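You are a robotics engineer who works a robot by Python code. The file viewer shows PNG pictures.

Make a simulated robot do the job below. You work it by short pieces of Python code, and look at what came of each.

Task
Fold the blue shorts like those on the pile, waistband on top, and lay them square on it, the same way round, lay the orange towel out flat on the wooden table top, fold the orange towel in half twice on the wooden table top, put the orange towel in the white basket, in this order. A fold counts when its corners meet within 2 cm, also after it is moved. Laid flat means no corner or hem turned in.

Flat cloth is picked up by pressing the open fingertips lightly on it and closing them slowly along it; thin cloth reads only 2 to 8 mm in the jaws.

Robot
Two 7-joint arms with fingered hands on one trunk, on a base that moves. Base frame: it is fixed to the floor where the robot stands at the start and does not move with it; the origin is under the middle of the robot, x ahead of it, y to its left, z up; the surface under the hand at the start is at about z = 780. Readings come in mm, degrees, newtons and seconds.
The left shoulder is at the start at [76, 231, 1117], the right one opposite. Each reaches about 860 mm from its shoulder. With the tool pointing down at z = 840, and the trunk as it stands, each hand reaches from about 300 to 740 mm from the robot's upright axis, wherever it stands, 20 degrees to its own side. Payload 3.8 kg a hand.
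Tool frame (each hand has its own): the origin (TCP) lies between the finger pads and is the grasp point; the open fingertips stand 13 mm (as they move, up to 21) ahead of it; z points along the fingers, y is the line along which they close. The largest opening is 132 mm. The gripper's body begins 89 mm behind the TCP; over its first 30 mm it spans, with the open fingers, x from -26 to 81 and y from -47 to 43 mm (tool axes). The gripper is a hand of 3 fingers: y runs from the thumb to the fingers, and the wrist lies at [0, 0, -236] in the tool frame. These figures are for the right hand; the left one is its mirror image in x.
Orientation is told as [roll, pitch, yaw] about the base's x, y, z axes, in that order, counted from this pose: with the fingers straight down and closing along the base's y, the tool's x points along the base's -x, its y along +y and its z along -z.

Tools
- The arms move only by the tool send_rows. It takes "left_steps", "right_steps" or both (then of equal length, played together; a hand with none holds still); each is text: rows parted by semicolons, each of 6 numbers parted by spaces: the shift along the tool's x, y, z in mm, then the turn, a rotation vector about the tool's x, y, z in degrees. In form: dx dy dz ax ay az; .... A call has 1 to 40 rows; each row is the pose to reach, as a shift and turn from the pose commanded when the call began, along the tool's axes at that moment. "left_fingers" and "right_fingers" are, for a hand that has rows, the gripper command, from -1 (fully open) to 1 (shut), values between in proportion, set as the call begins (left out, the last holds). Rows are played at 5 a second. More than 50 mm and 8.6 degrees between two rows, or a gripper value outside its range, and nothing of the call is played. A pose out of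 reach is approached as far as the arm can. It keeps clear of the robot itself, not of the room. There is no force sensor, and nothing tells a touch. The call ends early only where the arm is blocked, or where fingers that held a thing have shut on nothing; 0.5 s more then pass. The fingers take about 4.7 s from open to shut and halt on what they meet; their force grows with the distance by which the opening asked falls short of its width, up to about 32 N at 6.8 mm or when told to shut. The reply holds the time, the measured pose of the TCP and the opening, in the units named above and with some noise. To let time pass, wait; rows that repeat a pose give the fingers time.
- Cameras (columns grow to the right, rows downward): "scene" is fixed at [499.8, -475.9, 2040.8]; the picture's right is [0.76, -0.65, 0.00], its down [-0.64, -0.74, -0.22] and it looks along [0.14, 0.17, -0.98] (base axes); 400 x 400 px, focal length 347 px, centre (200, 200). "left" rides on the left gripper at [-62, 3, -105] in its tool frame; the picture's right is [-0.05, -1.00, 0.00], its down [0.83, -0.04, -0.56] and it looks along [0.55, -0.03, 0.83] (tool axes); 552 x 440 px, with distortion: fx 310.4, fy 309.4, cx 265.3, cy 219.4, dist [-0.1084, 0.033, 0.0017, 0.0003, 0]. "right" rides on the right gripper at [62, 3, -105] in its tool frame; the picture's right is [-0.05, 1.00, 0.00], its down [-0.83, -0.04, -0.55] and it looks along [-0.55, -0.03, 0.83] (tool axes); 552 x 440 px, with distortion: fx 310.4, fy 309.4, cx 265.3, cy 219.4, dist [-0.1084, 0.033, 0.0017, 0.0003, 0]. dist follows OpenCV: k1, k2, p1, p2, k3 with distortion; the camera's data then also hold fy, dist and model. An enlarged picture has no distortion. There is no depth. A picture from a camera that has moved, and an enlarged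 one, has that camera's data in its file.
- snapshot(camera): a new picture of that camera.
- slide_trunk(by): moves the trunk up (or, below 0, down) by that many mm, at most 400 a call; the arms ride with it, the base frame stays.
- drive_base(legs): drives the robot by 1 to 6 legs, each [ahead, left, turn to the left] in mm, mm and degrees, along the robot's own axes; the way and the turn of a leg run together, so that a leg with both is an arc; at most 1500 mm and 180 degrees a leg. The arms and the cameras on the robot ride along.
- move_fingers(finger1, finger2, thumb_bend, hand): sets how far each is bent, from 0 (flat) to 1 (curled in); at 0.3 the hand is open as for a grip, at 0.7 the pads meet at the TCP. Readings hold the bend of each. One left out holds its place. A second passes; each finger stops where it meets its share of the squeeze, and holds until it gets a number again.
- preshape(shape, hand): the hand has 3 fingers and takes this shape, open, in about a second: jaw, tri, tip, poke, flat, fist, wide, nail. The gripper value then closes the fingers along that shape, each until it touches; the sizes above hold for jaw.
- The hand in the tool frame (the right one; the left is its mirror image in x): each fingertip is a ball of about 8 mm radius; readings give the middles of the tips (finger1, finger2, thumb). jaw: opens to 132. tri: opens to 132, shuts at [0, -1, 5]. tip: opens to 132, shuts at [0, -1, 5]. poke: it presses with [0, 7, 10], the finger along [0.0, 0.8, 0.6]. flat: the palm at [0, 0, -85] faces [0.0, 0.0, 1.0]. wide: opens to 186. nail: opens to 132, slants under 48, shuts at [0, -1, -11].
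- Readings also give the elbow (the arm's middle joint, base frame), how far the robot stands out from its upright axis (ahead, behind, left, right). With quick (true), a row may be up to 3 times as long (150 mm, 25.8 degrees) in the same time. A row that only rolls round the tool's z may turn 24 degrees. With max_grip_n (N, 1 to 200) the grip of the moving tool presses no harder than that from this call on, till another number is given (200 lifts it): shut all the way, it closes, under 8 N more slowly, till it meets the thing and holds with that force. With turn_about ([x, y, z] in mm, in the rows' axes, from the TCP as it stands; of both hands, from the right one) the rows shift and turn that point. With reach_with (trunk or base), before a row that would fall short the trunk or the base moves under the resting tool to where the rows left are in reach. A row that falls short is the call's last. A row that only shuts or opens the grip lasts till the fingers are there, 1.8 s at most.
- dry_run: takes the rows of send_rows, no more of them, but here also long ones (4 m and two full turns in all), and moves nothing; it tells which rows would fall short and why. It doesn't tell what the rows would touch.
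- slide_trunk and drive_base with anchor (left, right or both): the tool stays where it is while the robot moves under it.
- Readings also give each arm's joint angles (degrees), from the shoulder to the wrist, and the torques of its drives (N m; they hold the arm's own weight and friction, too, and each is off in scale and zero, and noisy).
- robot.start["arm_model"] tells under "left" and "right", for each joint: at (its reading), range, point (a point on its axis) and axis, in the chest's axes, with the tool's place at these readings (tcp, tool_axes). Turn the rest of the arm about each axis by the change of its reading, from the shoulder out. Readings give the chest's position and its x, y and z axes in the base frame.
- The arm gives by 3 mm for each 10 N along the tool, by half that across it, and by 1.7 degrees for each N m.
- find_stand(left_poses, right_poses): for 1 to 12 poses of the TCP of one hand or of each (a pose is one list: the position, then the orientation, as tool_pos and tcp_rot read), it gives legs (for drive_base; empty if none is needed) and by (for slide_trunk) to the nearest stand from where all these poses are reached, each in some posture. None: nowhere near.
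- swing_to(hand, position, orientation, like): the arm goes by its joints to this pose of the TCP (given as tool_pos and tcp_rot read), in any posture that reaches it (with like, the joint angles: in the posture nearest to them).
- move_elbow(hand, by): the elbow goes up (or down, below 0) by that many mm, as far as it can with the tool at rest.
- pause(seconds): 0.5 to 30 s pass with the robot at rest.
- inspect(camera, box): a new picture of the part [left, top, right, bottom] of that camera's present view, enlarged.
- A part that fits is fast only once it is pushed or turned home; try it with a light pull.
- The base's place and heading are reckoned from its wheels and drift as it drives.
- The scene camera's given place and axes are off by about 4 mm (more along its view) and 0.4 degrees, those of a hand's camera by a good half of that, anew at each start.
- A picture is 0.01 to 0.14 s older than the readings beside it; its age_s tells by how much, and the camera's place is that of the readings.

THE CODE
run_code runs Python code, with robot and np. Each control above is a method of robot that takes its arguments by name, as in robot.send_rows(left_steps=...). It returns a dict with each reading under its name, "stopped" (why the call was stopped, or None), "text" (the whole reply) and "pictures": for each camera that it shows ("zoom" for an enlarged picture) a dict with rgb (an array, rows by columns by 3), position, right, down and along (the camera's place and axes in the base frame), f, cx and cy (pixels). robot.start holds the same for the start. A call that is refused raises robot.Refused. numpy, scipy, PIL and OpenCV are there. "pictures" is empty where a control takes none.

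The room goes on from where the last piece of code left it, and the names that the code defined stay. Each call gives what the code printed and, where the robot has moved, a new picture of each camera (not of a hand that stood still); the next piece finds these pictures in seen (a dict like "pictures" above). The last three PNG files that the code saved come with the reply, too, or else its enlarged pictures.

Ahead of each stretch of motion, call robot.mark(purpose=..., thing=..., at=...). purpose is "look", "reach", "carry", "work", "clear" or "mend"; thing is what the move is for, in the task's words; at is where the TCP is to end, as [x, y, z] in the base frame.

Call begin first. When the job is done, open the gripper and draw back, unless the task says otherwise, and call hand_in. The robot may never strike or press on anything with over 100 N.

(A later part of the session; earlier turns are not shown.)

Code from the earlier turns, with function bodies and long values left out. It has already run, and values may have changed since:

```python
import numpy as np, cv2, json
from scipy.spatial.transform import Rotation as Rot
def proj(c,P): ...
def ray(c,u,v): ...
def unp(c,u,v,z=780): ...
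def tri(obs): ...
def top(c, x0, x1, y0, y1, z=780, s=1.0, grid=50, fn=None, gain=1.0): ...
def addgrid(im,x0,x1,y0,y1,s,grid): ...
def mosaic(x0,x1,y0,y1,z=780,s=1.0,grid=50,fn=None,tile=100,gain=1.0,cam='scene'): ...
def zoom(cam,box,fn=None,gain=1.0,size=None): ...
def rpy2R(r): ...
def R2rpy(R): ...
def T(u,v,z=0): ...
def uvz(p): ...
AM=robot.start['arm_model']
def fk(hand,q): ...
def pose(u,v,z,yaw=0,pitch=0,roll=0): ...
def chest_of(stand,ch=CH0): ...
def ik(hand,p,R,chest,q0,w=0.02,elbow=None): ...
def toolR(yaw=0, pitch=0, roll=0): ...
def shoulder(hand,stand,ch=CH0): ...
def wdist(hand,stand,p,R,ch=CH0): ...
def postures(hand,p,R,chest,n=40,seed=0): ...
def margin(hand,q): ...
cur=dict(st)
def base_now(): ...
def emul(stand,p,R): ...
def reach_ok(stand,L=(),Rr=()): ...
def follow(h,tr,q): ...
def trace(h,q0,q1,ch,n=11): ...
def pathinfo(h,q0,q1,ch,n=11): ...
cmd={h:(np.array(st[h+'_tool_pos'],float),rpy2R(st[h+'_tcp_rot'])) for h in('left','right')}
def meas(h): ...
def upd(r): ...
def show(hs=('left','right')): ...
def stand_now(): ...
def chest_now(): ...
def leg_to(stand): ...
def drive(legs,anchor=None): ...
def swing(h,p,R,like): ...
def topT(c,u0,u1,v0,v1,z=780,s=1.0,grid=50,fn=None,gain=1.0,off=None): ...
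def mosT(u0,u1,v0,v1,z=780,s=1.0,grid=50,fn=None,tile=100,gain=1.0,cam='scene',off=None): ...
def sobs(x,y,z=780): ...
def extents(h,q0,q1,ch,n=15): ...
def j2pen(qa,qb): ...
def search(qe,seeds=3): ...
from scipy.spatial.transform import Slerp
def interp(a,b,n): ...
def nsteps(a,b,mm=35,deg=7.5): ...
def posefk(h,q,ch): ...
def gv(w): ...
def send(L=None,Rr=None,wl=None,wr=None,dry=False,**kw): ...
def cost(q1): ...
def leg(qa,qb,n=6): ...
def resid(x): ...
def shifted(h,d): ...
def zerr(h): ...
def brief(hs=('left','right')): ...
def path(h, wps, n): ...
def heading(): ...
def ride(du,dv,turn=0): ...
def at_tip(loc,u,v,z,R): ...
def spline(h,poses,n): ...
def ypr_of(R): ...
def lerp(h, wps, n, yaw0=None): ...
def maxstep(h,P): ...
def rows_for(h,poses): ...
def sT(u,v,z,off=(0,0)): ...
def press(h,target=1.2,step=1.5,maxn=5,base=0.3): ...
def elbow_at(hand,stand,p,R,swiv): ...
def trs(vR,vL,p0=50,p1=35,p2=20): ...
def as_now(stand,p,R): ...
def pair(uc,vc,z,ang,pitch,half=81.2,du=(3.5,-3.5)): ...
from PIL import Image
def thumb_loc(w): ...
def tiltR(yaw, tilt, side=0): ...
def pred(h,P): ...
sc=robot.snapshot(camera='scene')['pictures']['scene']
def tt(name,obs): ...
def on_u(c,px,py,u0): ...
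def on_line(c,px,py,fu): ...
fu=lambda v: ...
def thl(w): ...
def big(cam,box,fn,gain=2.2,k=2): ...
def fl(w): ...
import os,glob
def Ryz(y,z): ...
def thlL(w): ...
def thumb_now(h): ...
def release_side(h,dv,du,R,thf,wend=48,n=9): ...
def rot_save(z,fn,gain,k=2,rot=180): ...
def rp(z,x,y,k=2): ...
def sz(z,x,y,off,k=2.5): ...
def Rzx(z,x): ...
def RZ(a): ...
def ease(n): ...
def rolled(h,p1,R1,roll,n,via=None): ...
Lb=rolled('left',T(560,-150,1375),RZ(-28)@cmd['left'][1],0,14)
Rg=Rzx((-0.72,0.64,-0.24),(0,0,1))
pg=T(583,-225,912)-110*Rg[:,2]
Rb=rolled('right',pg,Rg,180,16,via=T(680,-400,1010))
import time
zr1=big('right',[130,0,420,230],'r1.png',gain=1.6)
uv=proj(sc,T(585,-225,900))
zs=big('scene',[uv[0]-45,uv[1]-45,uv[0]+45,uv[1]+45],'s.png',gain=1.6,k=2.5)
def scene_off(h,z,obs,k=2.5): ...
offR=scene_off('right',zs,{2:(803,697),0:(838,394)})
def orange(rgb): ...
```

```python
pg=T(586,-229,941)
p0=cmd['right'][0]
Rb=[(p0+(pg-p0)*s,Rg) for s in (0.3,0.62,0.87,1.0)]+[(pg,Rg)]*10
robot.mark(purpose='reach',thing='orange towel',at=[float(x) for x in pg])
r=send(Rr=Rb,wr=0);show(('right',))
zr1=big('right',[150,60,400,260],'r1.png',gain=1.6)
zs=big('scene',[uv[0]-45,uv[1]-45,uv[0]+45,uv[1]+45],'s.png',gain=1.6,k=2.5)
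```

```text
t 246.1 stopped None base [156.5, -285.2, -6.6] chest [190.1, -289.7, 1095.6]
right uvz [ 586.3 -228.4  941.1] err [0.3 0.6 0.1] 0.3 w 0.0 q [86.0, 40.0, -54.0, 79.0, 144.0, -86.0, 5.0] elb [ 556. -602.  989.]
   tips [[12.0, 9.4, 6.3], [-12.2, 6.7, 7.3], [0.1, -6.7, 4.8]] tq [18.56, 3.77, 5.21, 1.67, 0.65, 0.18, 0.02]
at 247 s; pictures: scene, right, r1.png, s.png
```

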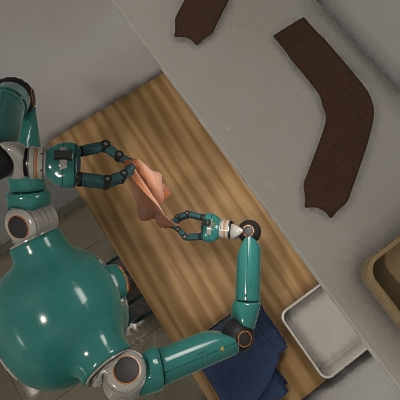

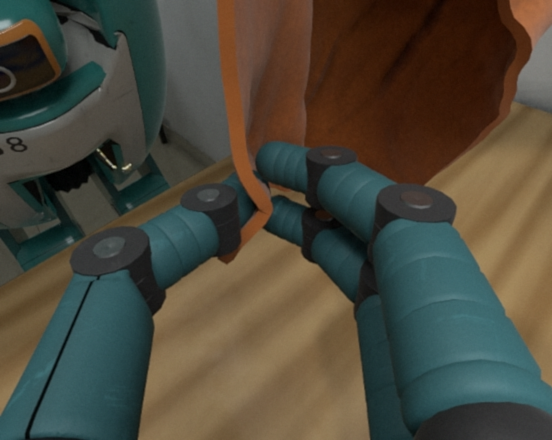

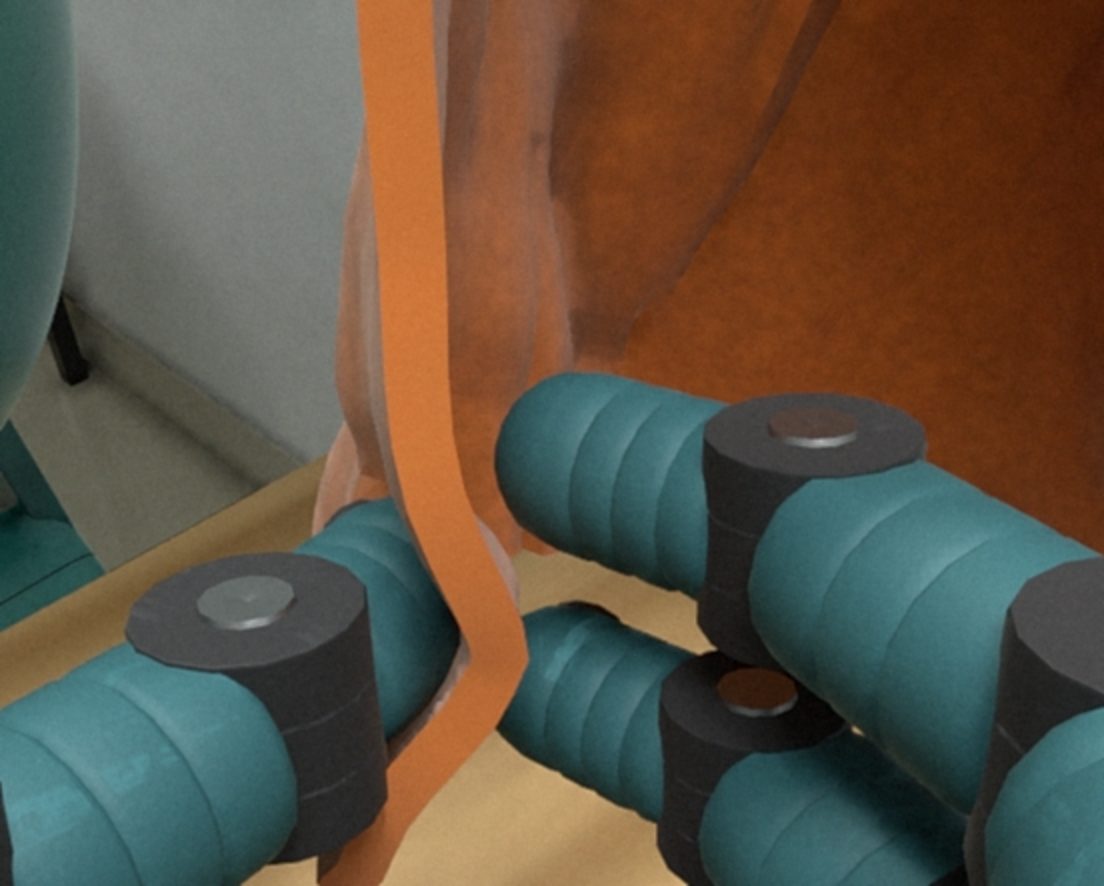

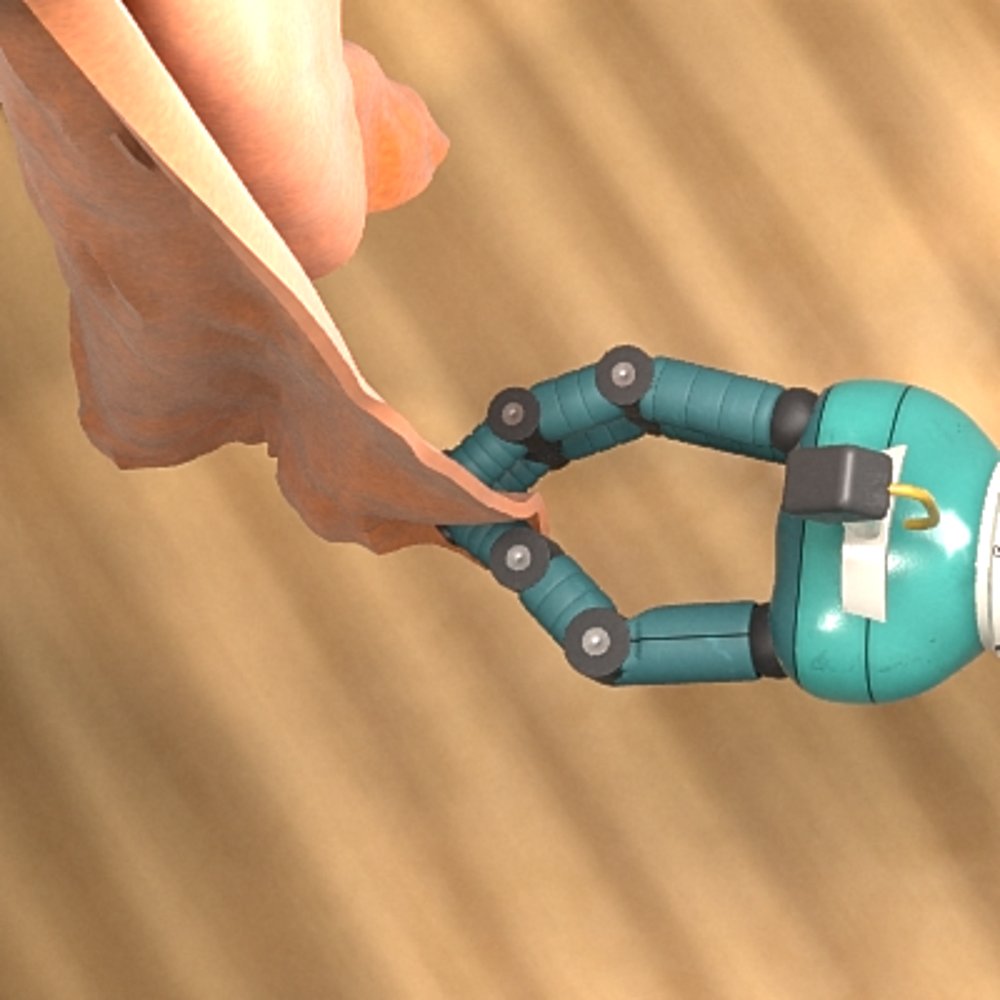

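```python
def swing2(pL,RL,pR,RR,n,dip=14,rl=None,rr=None):
    a0,b0=cmd['left'][0],cmd['right'][0];m0_,m1_=(a0+b0)/2,(pL+pR)/2
    d0,d1=b0-a0,pR-pL;l0,l1=np.linalg.norm(d0),np.linalg.norm(d1);ax=np.cross(d0,d1);ang=np.arctan2(np.linalg.norm(ax),d0@d1);ax/=np.linalg.norm(ax)
    sL=Slerp([0,1],Rot.from_matrix([cmd['left'][1],RL]));sR=Slerp([0,1],Rot.from_matrix([cmd['right'][1],RR]));L=[];R_=[]
    for s in ease(n):
        d=Rot.from_rotvec(ax*ang*s).apply(d0/l0)*(l0+(l1-l0)*s-dip*np.sin(np.pi*s)**0.7);m=m0_+(m1_-m0_)*s
        L.append((m-d/2,sL(min(1,s)).as_matrix()));R_.append((m+d/2,sR(min(1,s)).as_matrix()))
    return L,R_
Lb,Rb=swing2(T(730,-35,1140),tiltR(258,-42),T(730,-465,1140),tiltR(-78,-42),26)
print(maxstep('left',Lb),maxstep('right',Rb))
for (p,R),(p2,R2) in list(zip(Lb,Rb))[::4]: print(uvz(p).round(),'z',uvz(R[:,2]).round(1),'thumb',uvz(-R[:,1]).round(1),'|',uvz(p2).round(),'z',uvz(R2[:,2]).round(1),uvz(-R2[:,1]).round(1),round(np.linalg.norm(p-p2)))
pred('left',Lb);pred('right',Rb)
send(L=Lb,Rr=Rb,dry=True);
```

```text
(np.float64(16.3), np.float64(4.8)) (np.float64(17.7), np.float64(5.1))
[ 563. -146. 1373.] z [ 0.8 -0.5 -0.3] thumb [ 0.4  0.9 -0.2] | [ 589. -235.  943.] z [-0.7  0.7 -0.3] [-0.7 -0.7 -0. ] 440
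[ 582. -120. 1357.] z [ 0.8 -0.4 -0.4] thumb [ 0.3  0.9 -0.3] | [ 606. -275.  954.] z [-0.6  0.7 -0.4] [-0.8 -0.7 -0. ] 433
[ 610.  -87. 1328.] z [ 0.8 -0.3 -0.4] thumb [ 0.1  0.9 -0.5] | [ 631. -329.  977.] z [-0.3  0.7 -0.6] [-0.8 -0.5 -0.1] 426
[ 643.  -58. 1284.] z [ 0.8 -0.2 -0.5] thumb [-0.2  0.8 -0.6] | [ 660. -382. 1014.] z [-0.   0.6 -0.8] [-0.9 -0.4 -0.3] 422
[ 677.  -39. 1232.] z [ 0.8 -0.2 -0.6] thumb [-0.4  0.6 -0.7] | [ 687. -424. 1059.] z [ 0.3  0.5 -0.8] [-0.9 -0.3 -0.4] 421
[ 706.  -34. 1182.] z [ 0.7 -0.1 -0.7] thumb [-0.6  0.3 -0.7] | [ 711. -450. 1103.] z [ 0.5  0.3 -0.8] [-0.8 -0.2 -0.6] 424
[ 727.  -35. 1146.] z [ 0.7 -0.1 -0.7] thumb [-0.7  0.2 -0.7] | [ 727. -463. 1135.] z [ 0.6  0.2 -0.8] [-0.7 -0.2 -0.7] 428
left [ 563. -146. 1373.] [141.  82. -34. 121.  97. -88. -25.] 0.0 elb [ 423.  199. 1274.]
left [ 582. -120. 1357.] [138.  86. -35. 122.  96. -88. -17.] 0.0 elb [ 413.  213. 1263.]
left [ 610.  -87. 1328.] [134.  90. -37. 123.  95. -88.  -5.] 0.0 elb [ 401.  227. 1248.]
left [ 643.  -58. 1284.] [128.  93. -40. 123.  93. -87.   9.] 0.0 elb [ 394.  237. 1235.]
left [ 677.  -39. 1232.] [123.  93. -45. 122.  91. -85.  24.] 0.0 elb [ 398.  240. 1222.]
left [ 706.  -34. 1182.] [118.  91. -49. 120.  89. -84.  37.] 0.0 elb [ 413.  238. 1211.]
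left [ 727.  -35. 1146.] [115.  89. -51. 118.  87. -82.  47.] 0.0 elb [ 428.  233. 1202.]
left [ 730.  -35. 1140.] [114.  88. -52. 117.  87. -82.  48.] 0.0 elb [ 430.  232. 1200.]
right [ 589. -235.  943.] [ 86.  41. -54.  81. 144. -86.   5.] 0.0 elb [ 554. -610.  993.]
right [ 606. -275.  954.] [ 87.  52. -53.  89. 140. -81.   9.] 0.0 elb [ 541. -659. 1025.]
right [ 631. -329.  977.] [ 89.  65. -51.  99. 133. -76.  16.] 0.0 elb [ 513. -711. 1073.]
right [ 660. -382. 1014.] [ 94.  77. -49. 107. 123. -73.  25.] 0.0 elb [ 478. -747. 1124.]
right [ 687. -424. 1059.] [102.  84. -49. 113. 110. -74.  36.] 0.0 elb [ 452. -761. 1162.]
right [ 711. -450. 1103.] [109.  85. -49. 116.  96. -79.  46.] 0.0 elb [ 448. -758. 1185.]
right [ 727. -463. 1135.] [115.  83. -51. 117.  86. -85.  52.] 0.0 elb [ 455. -748. 1197.]
right [ 730. -465. 1140.] [116.  83. -51. 118.  85. -86.  53.] 0.0 elb [ 457. -746. 1199.]
every row is in reach
left fingertips at the last pose, as now bent (base frame): [[724.0, -131.0, 1137.0], [732.0, -108.0, 1139.0], [713.0, -114.0, 1127.0]]
right fingertips at the last pose, as now bent (base frame): [[680.0, -531.0, 1141.0], [682.0, -555.0, 1140.0], [672.0, -544.0, 1134.0]]
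at 248 s; pictures: scene
```

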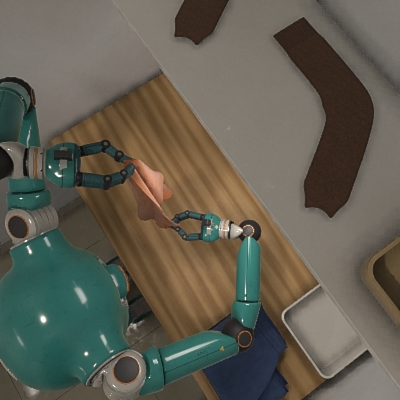

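```python
s_=ease(26);up=[T(0,0,45*np.sin(np.pi*s)) for s in s_]
Lb=[(p+d,R) for (p,R),d in zip(Lb,up)];Rb=[(p+d,R) for (p,R),d in zip(Rb,up)]
robot.mark(purpose='carry',thing='orange towel',at=[float(x) for x in Lb[-1][0]])
r=send(L=Lb,Rr=Rb);show()
zs=big('scene',[150,130,310,290],'s.png',gain=1.4,k=2.5)
```

```text
t 253.6 stopped None base [156.5, -285.2, -6.6] chest [190.1, -289.8, 1095.6]
left uvz [ 730.1  -34.7 1139.3] err [ 0.1  0.3 -0.7] 0.2 w 1.7 q [115.0, 88.0, -52.0, 117.0, 87.0, -82.0, 48.0] elb [ 428.  232. 1200.]
   tips [[-12.5, 2.4, 5.9], [12.2, 4.5, 6.4], [0.4, -12.6, 2.5]] tq [10.73, 1.13, 5.75, -0.83, -0.74, 0.31, 0.14]
right uvz [ 730.1 -464.3 1140.3] err [0.1 0.7 0.3] 0.2 w 0.0 q [117.0, 83.0, -52.0, 118.0, 85.0, -85.0, 53.0] elb [ 455. -746. 1202.]
   tips [[11.8, 6.4, 4.4], [-12.2, 5.0, 5.7], [0.1, -4.1, 3.4]] tq [12.78, 2.46, 5.09, -2.53, -0.37, 0.39, 0.01]
at 254 s; pictures: scene, right, left, s.png
```

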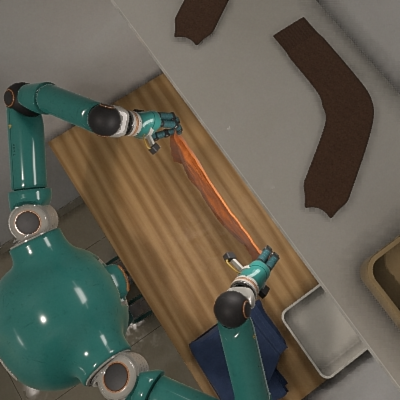

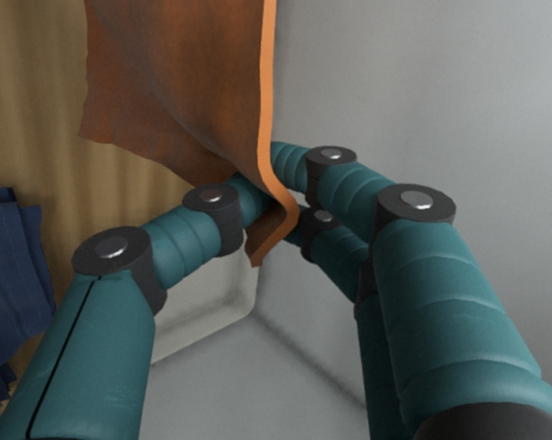

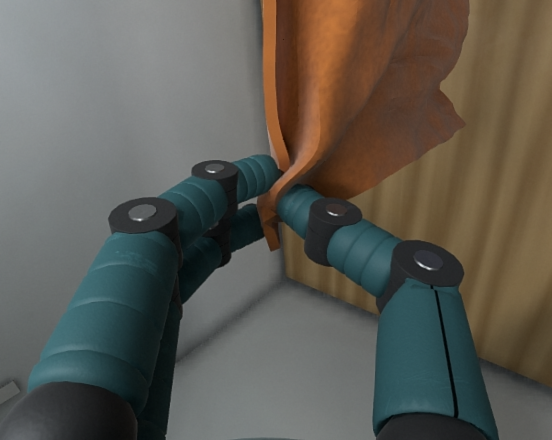

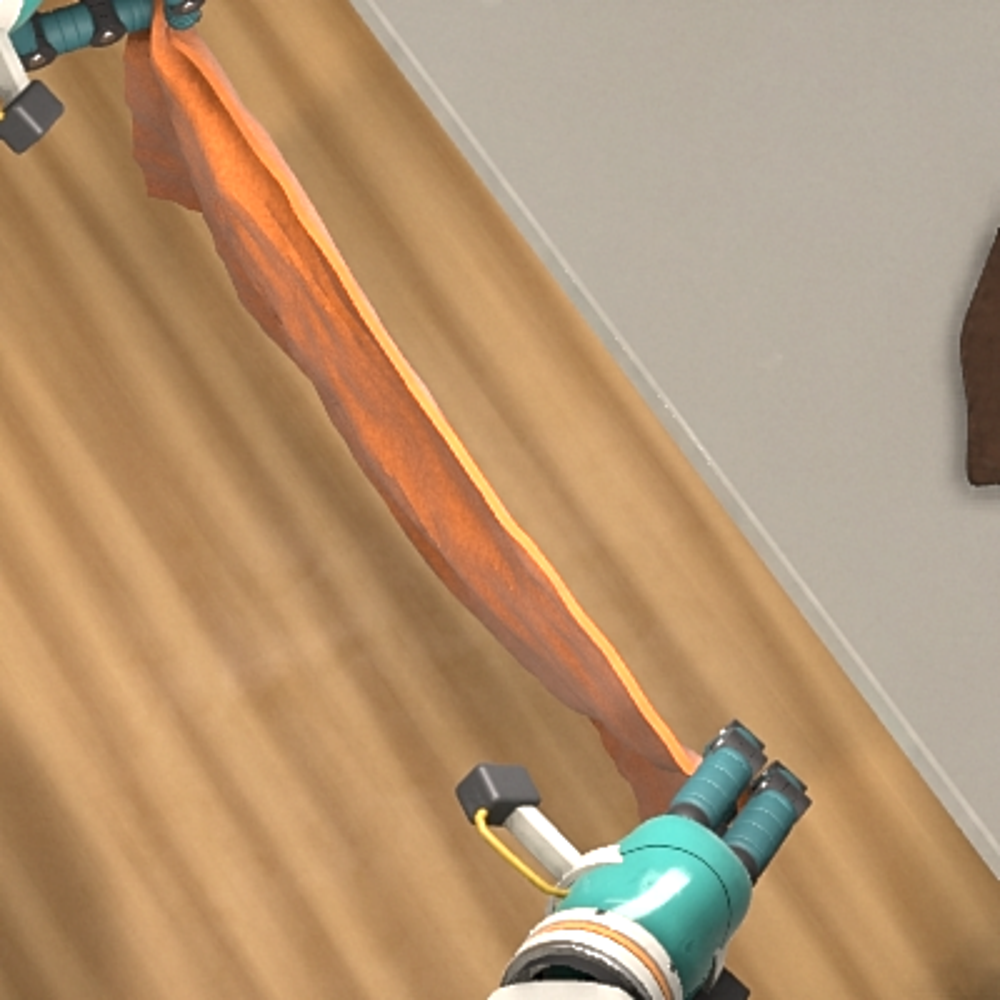

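```python
cL=robot.snapshot(camera='left')['pictures']['left'];cR=robot.snapshot(camera='right')['pictures']['right']
Image.fromarray(np.hstack([np.clip(cL['rgb']*1.5,0,255).astype(np.uint8),np.clip(cR['rgb']*1.5,0,255).astype(np.uint8)])).save('a.png')
tt('bl',[(cL,466,125),sz(zs,148,196,(5,4))])
for z in (820,840,860): print(z,uvz(unp(cL,466,125,z)).round(),uvz(unp(cR,79,134,z)).round())
for x,y in [(285,185),(420,395),(515,530),(600,635)]:
    print([uvz(unp(zs,x/2.5,y/2.5,z)).round().tolist() for z in (1100,1150)])
```

```text
bl [710.9 -19.  858. ] [1.7 1.7]
820 [719. -12. 820.] [ 734. -499.  820.]
840 [716. -15. 840.] [ 730. -495.  840.]
860 [712. -19. 860.] [ 726. -491.  860.]
[[727.0, -135.0, 1100.0], [718.0, -150.0, 1150.0]]
[[722.0, -250.0, 1100.0], [713.0, -259.0, 1150.0]]
[[721.0, -324.0, 1100.0], [712.0, -329.0, 1150.0]]
[[725.0, -383.0, 1100.0], [716.0, -385.0, 1150.0]]
at 255 s; pictures: a.png
```

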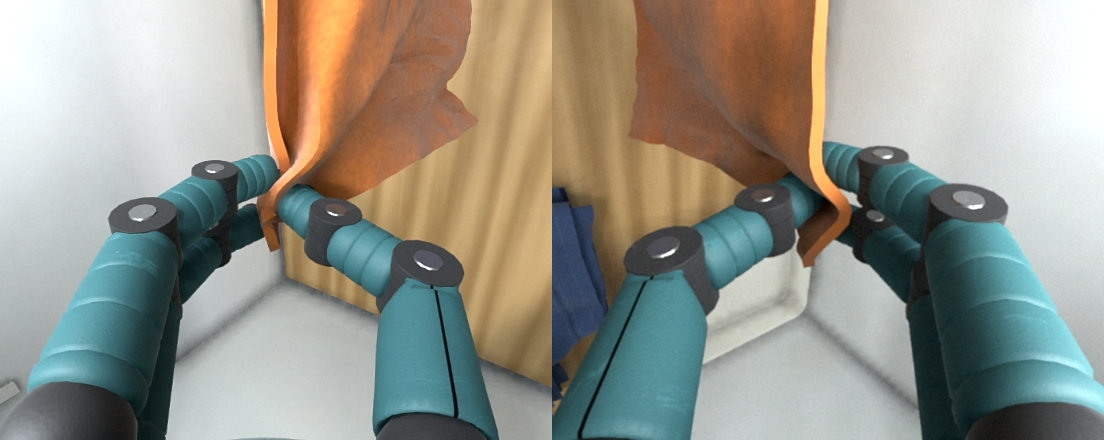

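```python
def two(u,z,tilt,half=217,vc=-250,dy=12):
    return (T(u-8,vc+half,z),tiltR(270-dy,-tilt)),(T(u,vc-half,z),tiltR(-90+dy,-tilt))
W=[two(850,1125,48),two(892,1092,52),two(825,1062,48),two(745,985,42),two(645,878,35,dy=16),two(560,805,30,dy=20)]
ns=[5,3,3,4,5,5]
Lb=spline('left',[w[0] for w in W],ns);Rb=spline('right',[w[1] for w in W],ns)
print(maxstep('left',Lb));pred('left',Lb);pred('right',Rb)
send(L=Lb,Rr=Rb,dry=True);
```

```text
(np.float64(30.5), np.float64(1.6))
left [ 757.  -34. 1139.] [114.  86. -53. 113.  84. -80.  46.] 0.0 elb [ 441.  226. 1197.]
left [ 842.  -33. 1125.] [111.  79. -56. 101.  76. -71.  40.] 0.0 elb [ 476.  205. 1179.]
left [ 871.  -33. 1082.] [105.  77. -58. 100.  70. -63.  41.] 0.0 elb [ 483.  205. 1157.]
left [ 776.  -33. 1027.] [100.  87. -58. 121.  70. -65.  53.] 0.0 elb [ 435.  240. 1160.]
left [696. -33. 941.] [ 91.  94. -62. 136.  63. -62.  62.] 0.0 elb [ 402.  259. 1152.]
left [619. -33. 861.] [  37.   49.   -0.  141.   49. -102.   32.] 17.2 elb [364. 197. 878.]
left [552. -33. 805.] [ 23.  47.   0. 141.  48. -95.  24.] 46.7 elb [296. 203. 860.]
left [552. -33. 805.] [ 23.  47.   0. 141.  48. -95.  24.] 46.7 elb [296. 203. 860.]
right [ 759. -466. 1139.] [116.  81. -54. 113.  82. -83.  50.] 0.0 elb [ 466. -740. 1197.]
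right [ 850. -467. 1125.] [112.  74. -57.  99.  73. -73.  43.] 0.0 elb [ 498. -717. 1178.]
right [ 879. -467. 1082.] [107.  72. -59.  98.  67. -66.  44.] 0.0 elb [ 504. -717. 1155.]
right [ 784. -467. 1027.] [102.  81. -59. 119.  67. -69.  57.] 0.0 elb [ 465. -753. 1153.]
right [ 704. -467.  941.] [ 93.  86. -62. 135.  61. -68.  66.] 0.0 elb [ 438. -775. 1138.]
right [ 627. -467.  861.] [  42.   37.   -3.  141.   39. -112.   29.] 13.7 elb [ 391. -670.  841.]
right [ 560. -467.  805.] [  30.   26.   -1.  141.   32. -112.   14.] 44.7 elb [ 320. -634.  795.]
right [ 560. -467.  805.] [  30.   26.   -1.  141.   32. -112.   14.] 44.7 elb [ 320. -634.  795.]
left hand would fall short: row 21, 22, 23, 24, 25 (row 21: joint 4 at its end (1 is at the shoulder); short by 19.0 mm and 1.0 degrees; the last pose is in reach with the trunk moved by 50.0 mm; with reach_with the robot looks for a place from which the rows are in reach)
right hand would fall short: row 21, 22, 23, 24, 25 (row 21: joint 4 at its end (1 is at the shoulder); short by 20.0 mm and 1.0 degrees; the last pose is in reach with the trunk moved by 50.0 mm; with reach_with the robot looks for a place from which the rows are in reach)
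left fingertips at the last pose, as now bent (base frame): [[544.0, -108.0, 800.0], [556.0, -87.0, 801.0], [536.0, -91.0, 795.0]]
right fingertips at the last pose, as now bent (base frame): [[509.0, -513.0, 804.0], [513.0, -537.0, 804.0], [502.0, -527.0, 800.0]]
at 255 s; pictures: scene
```

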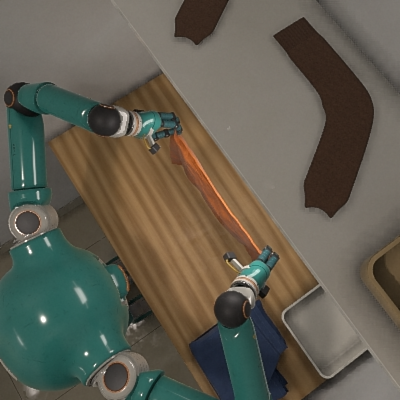

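```python
robot.mark(purpose='carry',thing='orange towel',at=[float(x) for x in cmd['left'][0]])
r=upd(robot.slide_trunk(by=90,anchor='both'));show();print(r['text'][:300])
for h in cmd: cmd[h]=meas(h)
cp,C_=chest_now();print(uvz(cp).round(),C_.round(2))
W=[two(850,1125,48),two(892,1092,52),two(825,1062,48),two(745,985,42,dy=20),two(645,878,35,dy=36),two(560,805,32,dy=50)]
Lb=spline('left',[w[0] for w in W],ns);Rb=spline('right',[w[1] for w in W],ns)
print(maxstep('left',Lb));pred('left',Lb);pred('right',Rb)
send(L=Lb,Rr=Rb,dry=True);
```

```text
t 257.2 stopped None base [156.6, -285.2, -6.6] chest [136.8, -283.9, 1184.0]
left uvz [ 730.4  -34.8 1137.5] err [ 0.4  0.2 -2.5] 0.3 w 1.7 q [93.0, 81.0, -67.0, 115.0, 77.0, -66.0, 50.0] elb [ 389.  227. 1281.]
   tips [[-12.5, 2.4, 5.9], [12.2, 4.5, 6.4], [0.4, -12.6, 2.5]] tq [12.58, 3.51, 6.85, -0.05, -0.44, 0.33, 0.16]
right uvz [ 730.6 -464.6 1137.9] err [ 0.6  0.4 -2.1] 0.5 w 0.0 q [94.0, 76.0, -66.0, 115.0, 74.0, -69.0, 54.0] elb [ 411. -744. 1279.]
   tips [[11.8, 6.4, 4.4], [-12.2, 5.0, 5.7], [0.1, -4.1, 3.4]] tq [15.38, 3.58, 5.98, -1.53, -0.27, 0.3, 0.03]
time: 257.2
left_tool_pos: [721.8, -117.3, 1137.5]
left_tcp_rot: [41.7, 0.0, -108.6]
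left_gripper_width: 1.7
left_shape: jaw
left_bend: [0.72, 0.71, 0.66]
left_fingertips: [[-12.5, 2.4, 5.9], [12.2, 4.5, 6.4], [0.4, -12.6, 2.5]]
left_joint angles: [93.1, 80.6, -66.9, 114.7, 76.7, -65.6, 49.6]
left_j
[ 168. -267. 1184.] [[ 0.99  0.11  0.12]
 [-0.11  0.99 -0.01]
 [-0.12  0.    0.99]]
(np.float64(30.5), np.float64(3.5))
left [ 757.  -34. 1137.] [ 93.  78. -67. 110.  75. -64.  47.] 0.0 elb [ 401.  220. 1276.]
left [ 842.  -33. 1125.] [ 91.  69. -69.  93.  70. -55.  41.] 0.0 elb [ 440.  192. 1254.]
left [ 871.  -33. 1082.] [ 86.  65. -71.  89.  64. -48.  42.] 0.0 elb [ 452.  183. 1229.]
left [ 776.  -33. 1027.] [ 80.  75. -72. 109.  61. -49.  49.] 0.0 elb [ 408.  225. 1226.]
left [696. -33. 941.] [ 72.  81. -76. 119.  59. -42.  44.] 0.0 elb [ 375.  250. 1210.]
left [619. -33. 861.] [ 64.  83. -83. 124.  54. -33.  34.] 0.0 elb [ 353.  262. 1192.]
left [552. -33. 805.] [ 58.  83. -88. 126.  49. -27.  26.] 0.0 elb [ 339.  269. 1177.]
left [552. -33. 805.] [ 58.  83. -88. 126.  49. -27.  26.] 0.0 elb [ 339.  269. 1177.]
right [ 759. -465. 1137.] [ 94.  73. -67. 109.  73. -67.  51.] 0.0 elb [ 423. -736. 1274.]
right [ 850. -467. 1125.] [ 92.  64. -69.  92.  68. -58.  44.] 0.0 elb [ 459. -704. 1252.]
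right [ 879. -467. 1082.] [ 87.  60. -70.  87.  61. -50.  45.] 0.0 elb [ 470. -695. 1225.]
right [ 784. -467. 1027.] [ 82.  70. -71. 108.  59. -53.  53.] 0.0 elb [ 431. -740. 1219.]
right [ 704. -467.  941.] [ 73.  75. -76. 118.  56. -46.  48.] 0.0 elb [ 400. -767. 1199.]
right [ 627. -467.  861.] [ 65.  77. -82. 124.  51. -38.  40.] 0.0 elb [ 377. -781. 1179.]
right [ 560. -467.  805.] [ 59.  78. -87. 126.  45. -32.  32.] 0.0 elb [ 361. -789. 1161.]
right [ 560. -467.  805.] [ 59.  78. -87. 126.  45. -32.  32.] 0.0 elb [ 361. -789. 1161.]
every row is in reach
left fingertips at the last pose, as now bent (base frame): [[539.0, -107.0, 802.0], [560.0, -95.0, 803.0], [541.0, -88.0, 797.0]]
right fingertips at the last pose, as now bent (base frame): [[504.0, -512.0, 805.0], [519.0, -531.0, 804.0], [505.0, -528.0, 800.0]]
at 258 s; pictures: scene
```

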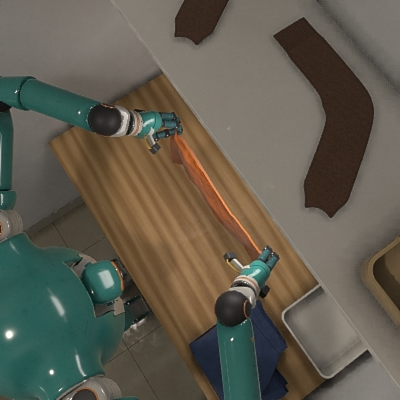

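```python
W=[two(805,1122,46),two(838,1092,50),two(772,1062,47),two(692,985,42,dy=22),two(592,878,35,dy=40),two(505,806,32,dy=55)]
ns=[4,3,3,4,5,5]
Lb=spline('left',[w[0] for w in W],ns);Rb=spline('right',[w[1] for w in W],ns)
print(maxstep('left',Lb));pred('left',Lb[-8:])
r=send(L=Lb,Rr=Rb,dry=True)
if 'every row is in reach' in r['text']:
    robot.mark(purpose='carry',thing='orange towel',at=[float(x) for x in Lb[-1][0]])
    r=send(L=Lb,Rr=Rb);show()
    mosT(420,880,-560,60,z=783,s=1.8,fn='a.png',gain=1.4,tile=100,grid=50)
```

```text
(np.float64(30.5), np.float64(3.9))
left [623. -33. 918.] [ 66.  88. -78. 131.  53. -38.  44.] 0.0 elb [ 337.  269. 1217.]
left [603. -33. 897.] [ 64.  88. -80. 131.  52. -35.  41.] 0.0 elb [ 332.  271. 1212.]
left [584. -33. 878.] [ 63.  88. -82. 132.  51. -33.  37.] 0.0 elb [ 329.  273. 1209.]
left [566. -33. 861.] [ 60.  89. -83. 132.  49. -31.  35.] 0.0 elb [ 324.  275. 1204.]
left [548. -33. 845.] [ 58.  89. -85. 133.  46. -29.  33.] 0.0 elb [ 320.  276. 1199.]
left [530. -33. 831.] [ 56.  89. -87. 133.  44. -28.  31.] 0.0 elb [ 317.  278. 1195.]
left [513. -33. 818.] [ 55.  88. -88. 133.  43. -26.  28.] 0.0 elb [ 315.  279. 1191.]
left [497. -33. 806.] [ 54.  88. -90. 133.  42. -25.  25.] 0.0 elb [ 313.  279. 1187.]
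left [497. -33. 806.] [ 54.  88. -90. 133.  42. -25.  25.] 0.0 elb [ 313.  279. 1187.]
every row is in reach
left fingertips at the last pose, as now bent (base frame): [[483.0, -100.0, 803.0], [505.0, -90.0, 804.0], [487.0, -82.0, 797.0]]
right fingertips at the last pose, as now bent (base frame): [[448.0, -506.0, 806.0], [465.0, -523.0, 805.0], [450.0, -522.0, 801.0]]
t 263.5 stopped None base [156.5, -285.2, -6.6] chest [137.2, -284.0, 1183.4]
left uvz [497.8 -34.5 807.6] err [ 0.8 -1.5  1.6] 0.6 w 1.6 q [54.0, 88.0, -90.0, 134.0, 39.0, -25.0, 28.0] elb [ 313.  280. 1188.]
   tips [[-11.5, 2.3, 7.2], [11.8, 4.3, 5.2], [0.4, -12.8, 2.0]] tq [7.93, 7.71, 3.5, 2.48, -0.13, -0.11, -0.05]
right uvz [ 507.1 -465.7  806.1] err [2.1 1.3 0.1] 0.8 w 0.0 q [55.0, 82.0, -89.0, 134.0, 36.0, -31.0, 34.0] elb [ 338. -802. 1166.]
   tips [[11.8, 6.4, 4.4], [-12.2, 5.0, 5.7], [0.1, -4.1, 3.4]] tq [9.24, 6.21, 3.37, 1.03, -0.02, 0.11, -0.09]
at 263 s; pictures: scene, right, left, a.png
```

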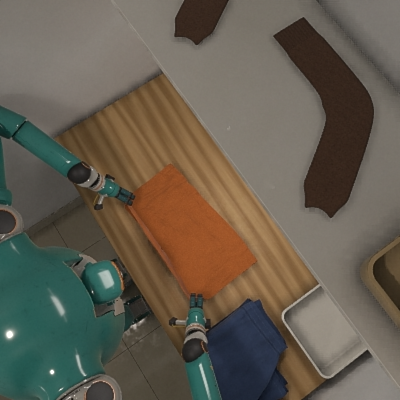

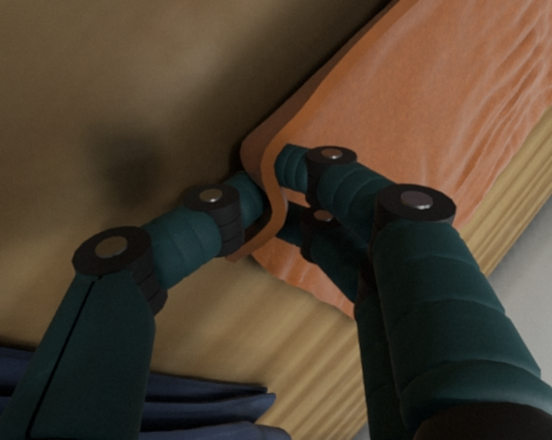

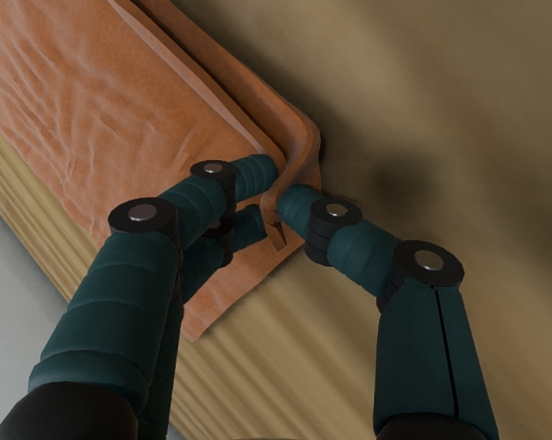

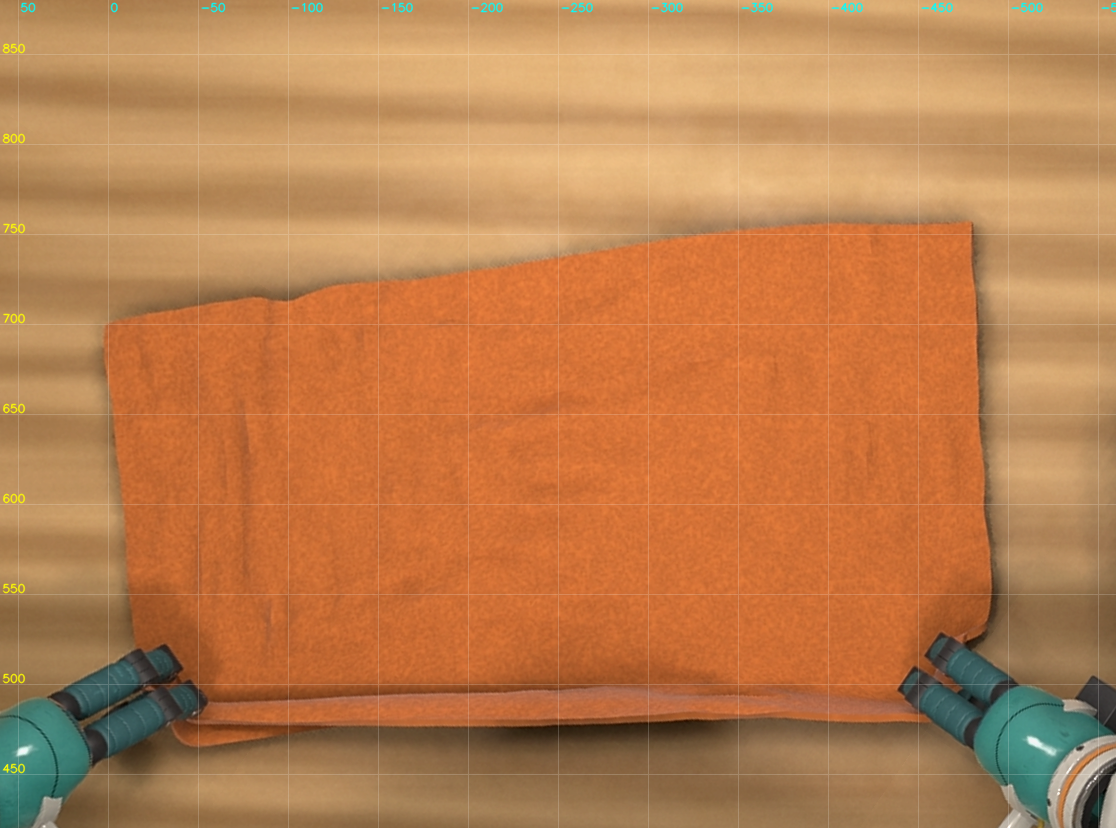

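```python
mosT(660,790,-260,30,z=783,s=4,fn='a.png',gain=1.5,tile=50,grid=0)
mosT(690,790,-510,-240,z=783,s=4,fn='b.png',gain=1.5,tile=50,grid=0)
A=Image.open('a.png');B=Image.open('b.png');W_=Image.new('RGB',(1160,920));W_.paste(A,(0,0));W_.paste(B,(0,520));W_.save('a.png');os.remove('b.png')
zl=big('left',[140,270,260,370],'l.png',gain=1.9)
zl2=big('left',[90,0,360,230],'l2.png',gain=1.9)
```

```text
at 263 s; pictures: a.png, l.png, l2.png
```

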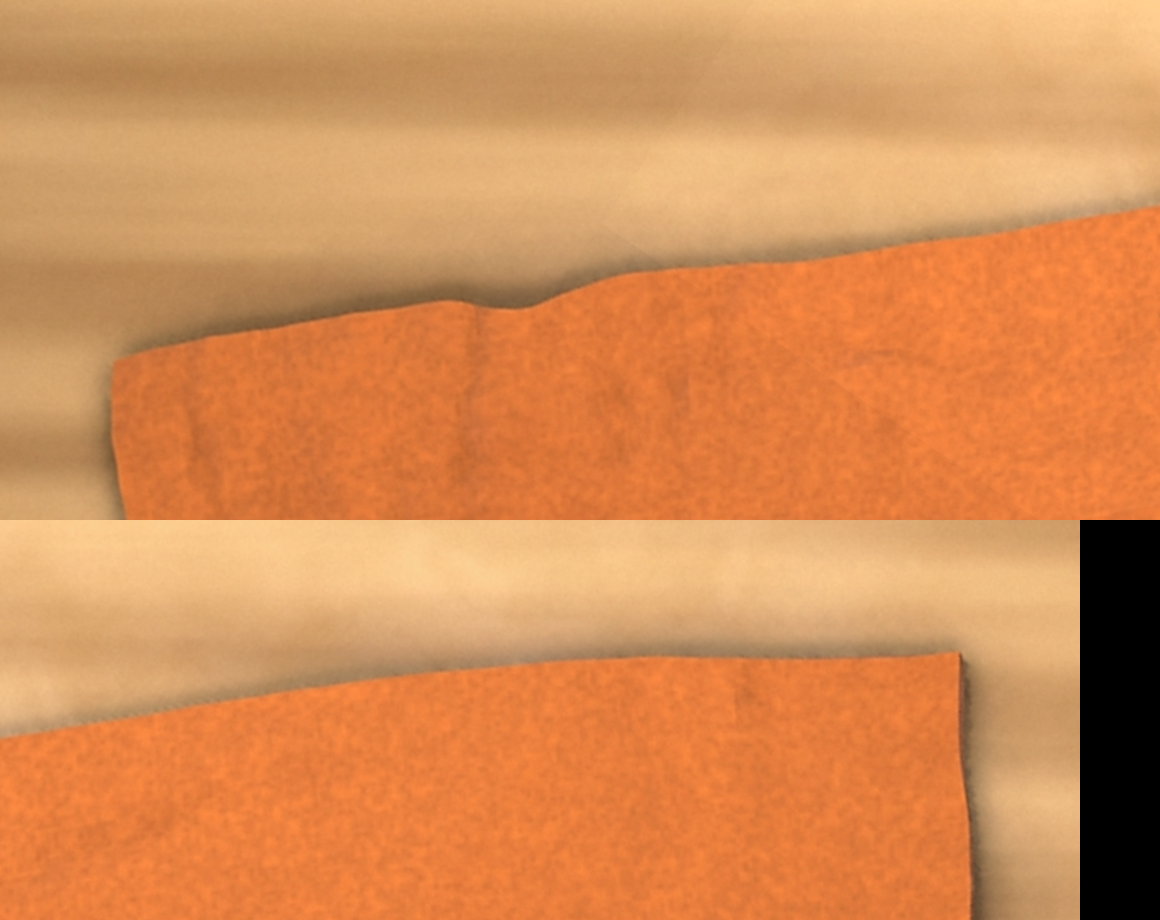

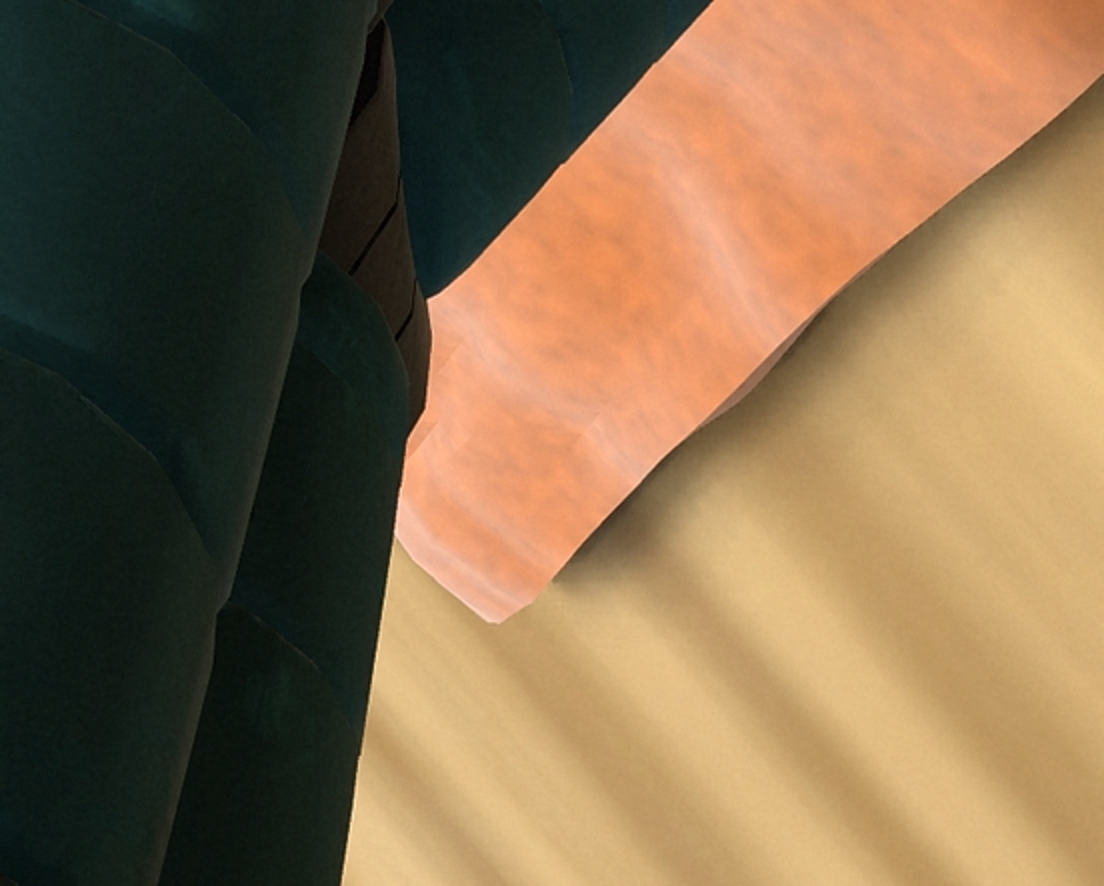

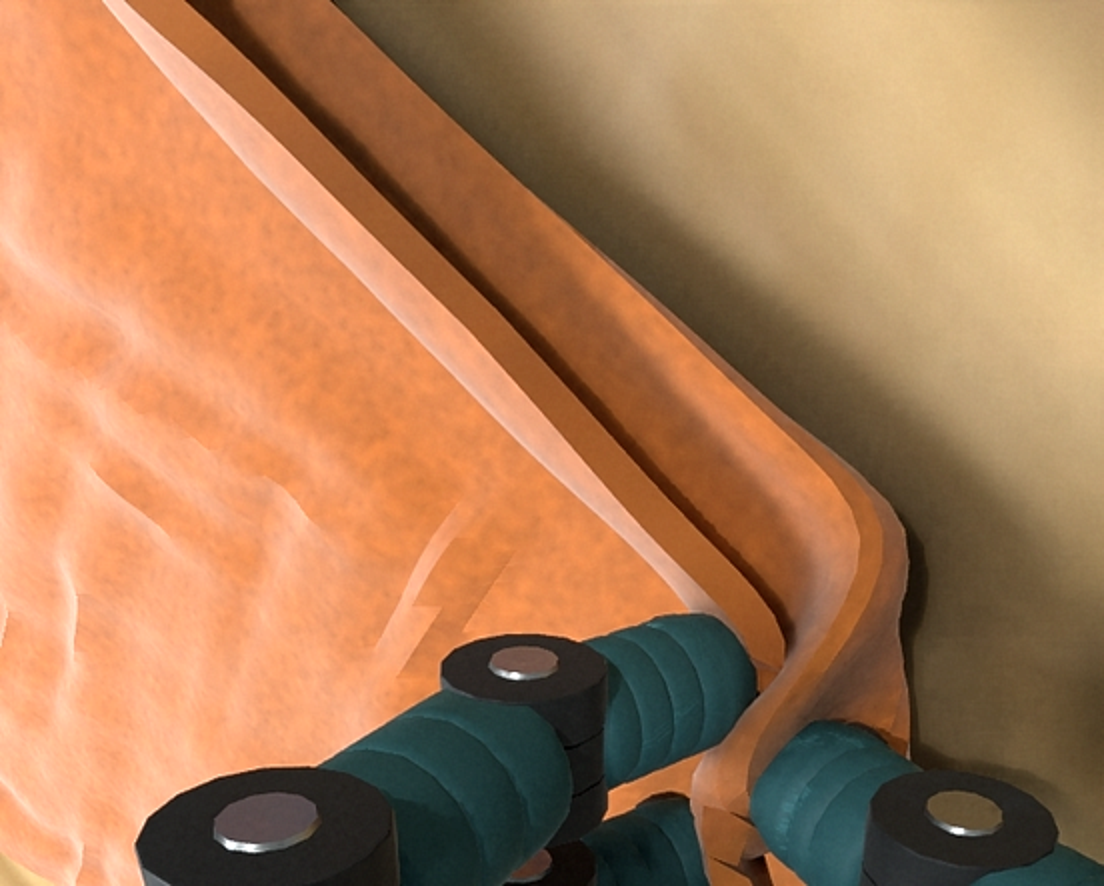

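```python
W=[two(600,900,36,half=215,dy=38),two(720,1030,44,half=214,dy=18),two(840,1095,52,half=214),two(938,1092,58,half=214)]
Lb=spline('left',[w[0] for w in W],[4,4,4,6]);Rb=spline('right',[w[1] for w in W],[4,4,4,6])
print(maxstep('left',Lb));pred('left',Lb[-4:])
r=send(L=Lb,Rr=Rb,dry=True)
if 'every row is in reach' in r['text']:
    robot.mark(purpose='mend',thing='orange towel',at=[float(x) for x in Lb[-1][0]])
    r=send(L=Lb,Rr=Rb);show()
    time.sleep(2)
    cL=robot.snapshot(camera='left')['pictures']['left'];cR=robot.snapshot(camera='right')['pictures']['right']
    Image.fromarray(np.hstack([np.clip(cL['rgb']*1.4,0,255).astype(np.uint8),np.clip(cR['rgb']*1.4,0,255).astype(np.uint8)])).save('a.png')
```

```text
(np.float64(47.2), np.float64(5.4))
left [ 891.  -36. 1095.] [ 87.  64. -72.  86.  61. -44.  44.] 0.0 elb [ 458.  177. 1229.]
left [ 907.  -36. 1094.] [ 87.  62. -72.  82.  61. -42.  42.] 0.0 elb [ 465.  169. 1225.]
left [ 920.  -36. 1093.] [ 87.  60. -72.  79.  61. -40.  41.] 0.0 elb [ 471.  161. 1222.]
left [ 930.  -36. 1092.] [ 87.  59. -72.  76.  61. -39.  40.] 0.0 elb [ 475.  156. 1218.]
left [ 930.  -36. 1092.] [ 87.  59. -72.  76.  61. -39.  40.] 0.0 elb [ 475.  156. 1218.]
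every row is in reach
left fingertips at the last pose, as now bent (base frame): [[923.0, -154.0, 1094.0], [930.0, -131.0, 1096.0], [915.0, -139.0, 1083.0]]
right fingertips at the last pose, as now bent (base frame): [[886.0, -555.0, 1100.0], [887.0, -579.0, 1098.0], [880.0, -568.0, 1091.0]]
t 267.7 stopped None base [156.5, -285.2, -6.6] chest [136.9, -283.8, 1183.5]
left uvz [ 929.2  -35.6 1095.8] err [-0.8  0.4  3.8] 0.5 w 1.8 q [86.0, 59.0, -70.0, 77.0, 60.0, -40.0, 41.0] elb [ 474.  157. 1215.]
   tips [[-11.5, 2.3, 7.2], [11.9, 3.5, 5.7], [0.4, -12.8, 2.0]] tq [17.05, 5.46, 7.28, 1.13, -0.44, 0.63, 0.1]
right uvz [ 937.5 -463.9 1096.7] err [-0.5  0.1  4.7] 0.6 w 0.0 q [87.0, 54.0, -70.0, 74.0, 57.0, -41.0, 43.0] elb [ 490. -668. 1212.]
   tips [[11.8, 6.4, 4.4], [-12.2, 5.0, 5.7], [0.1, -4.1, 3.4]] tq [19.95, 4.66, 5.96, -0.4, -0.3, 0.56, 0.08]
at 270 s; pictures: scene, right, left, a.png
```

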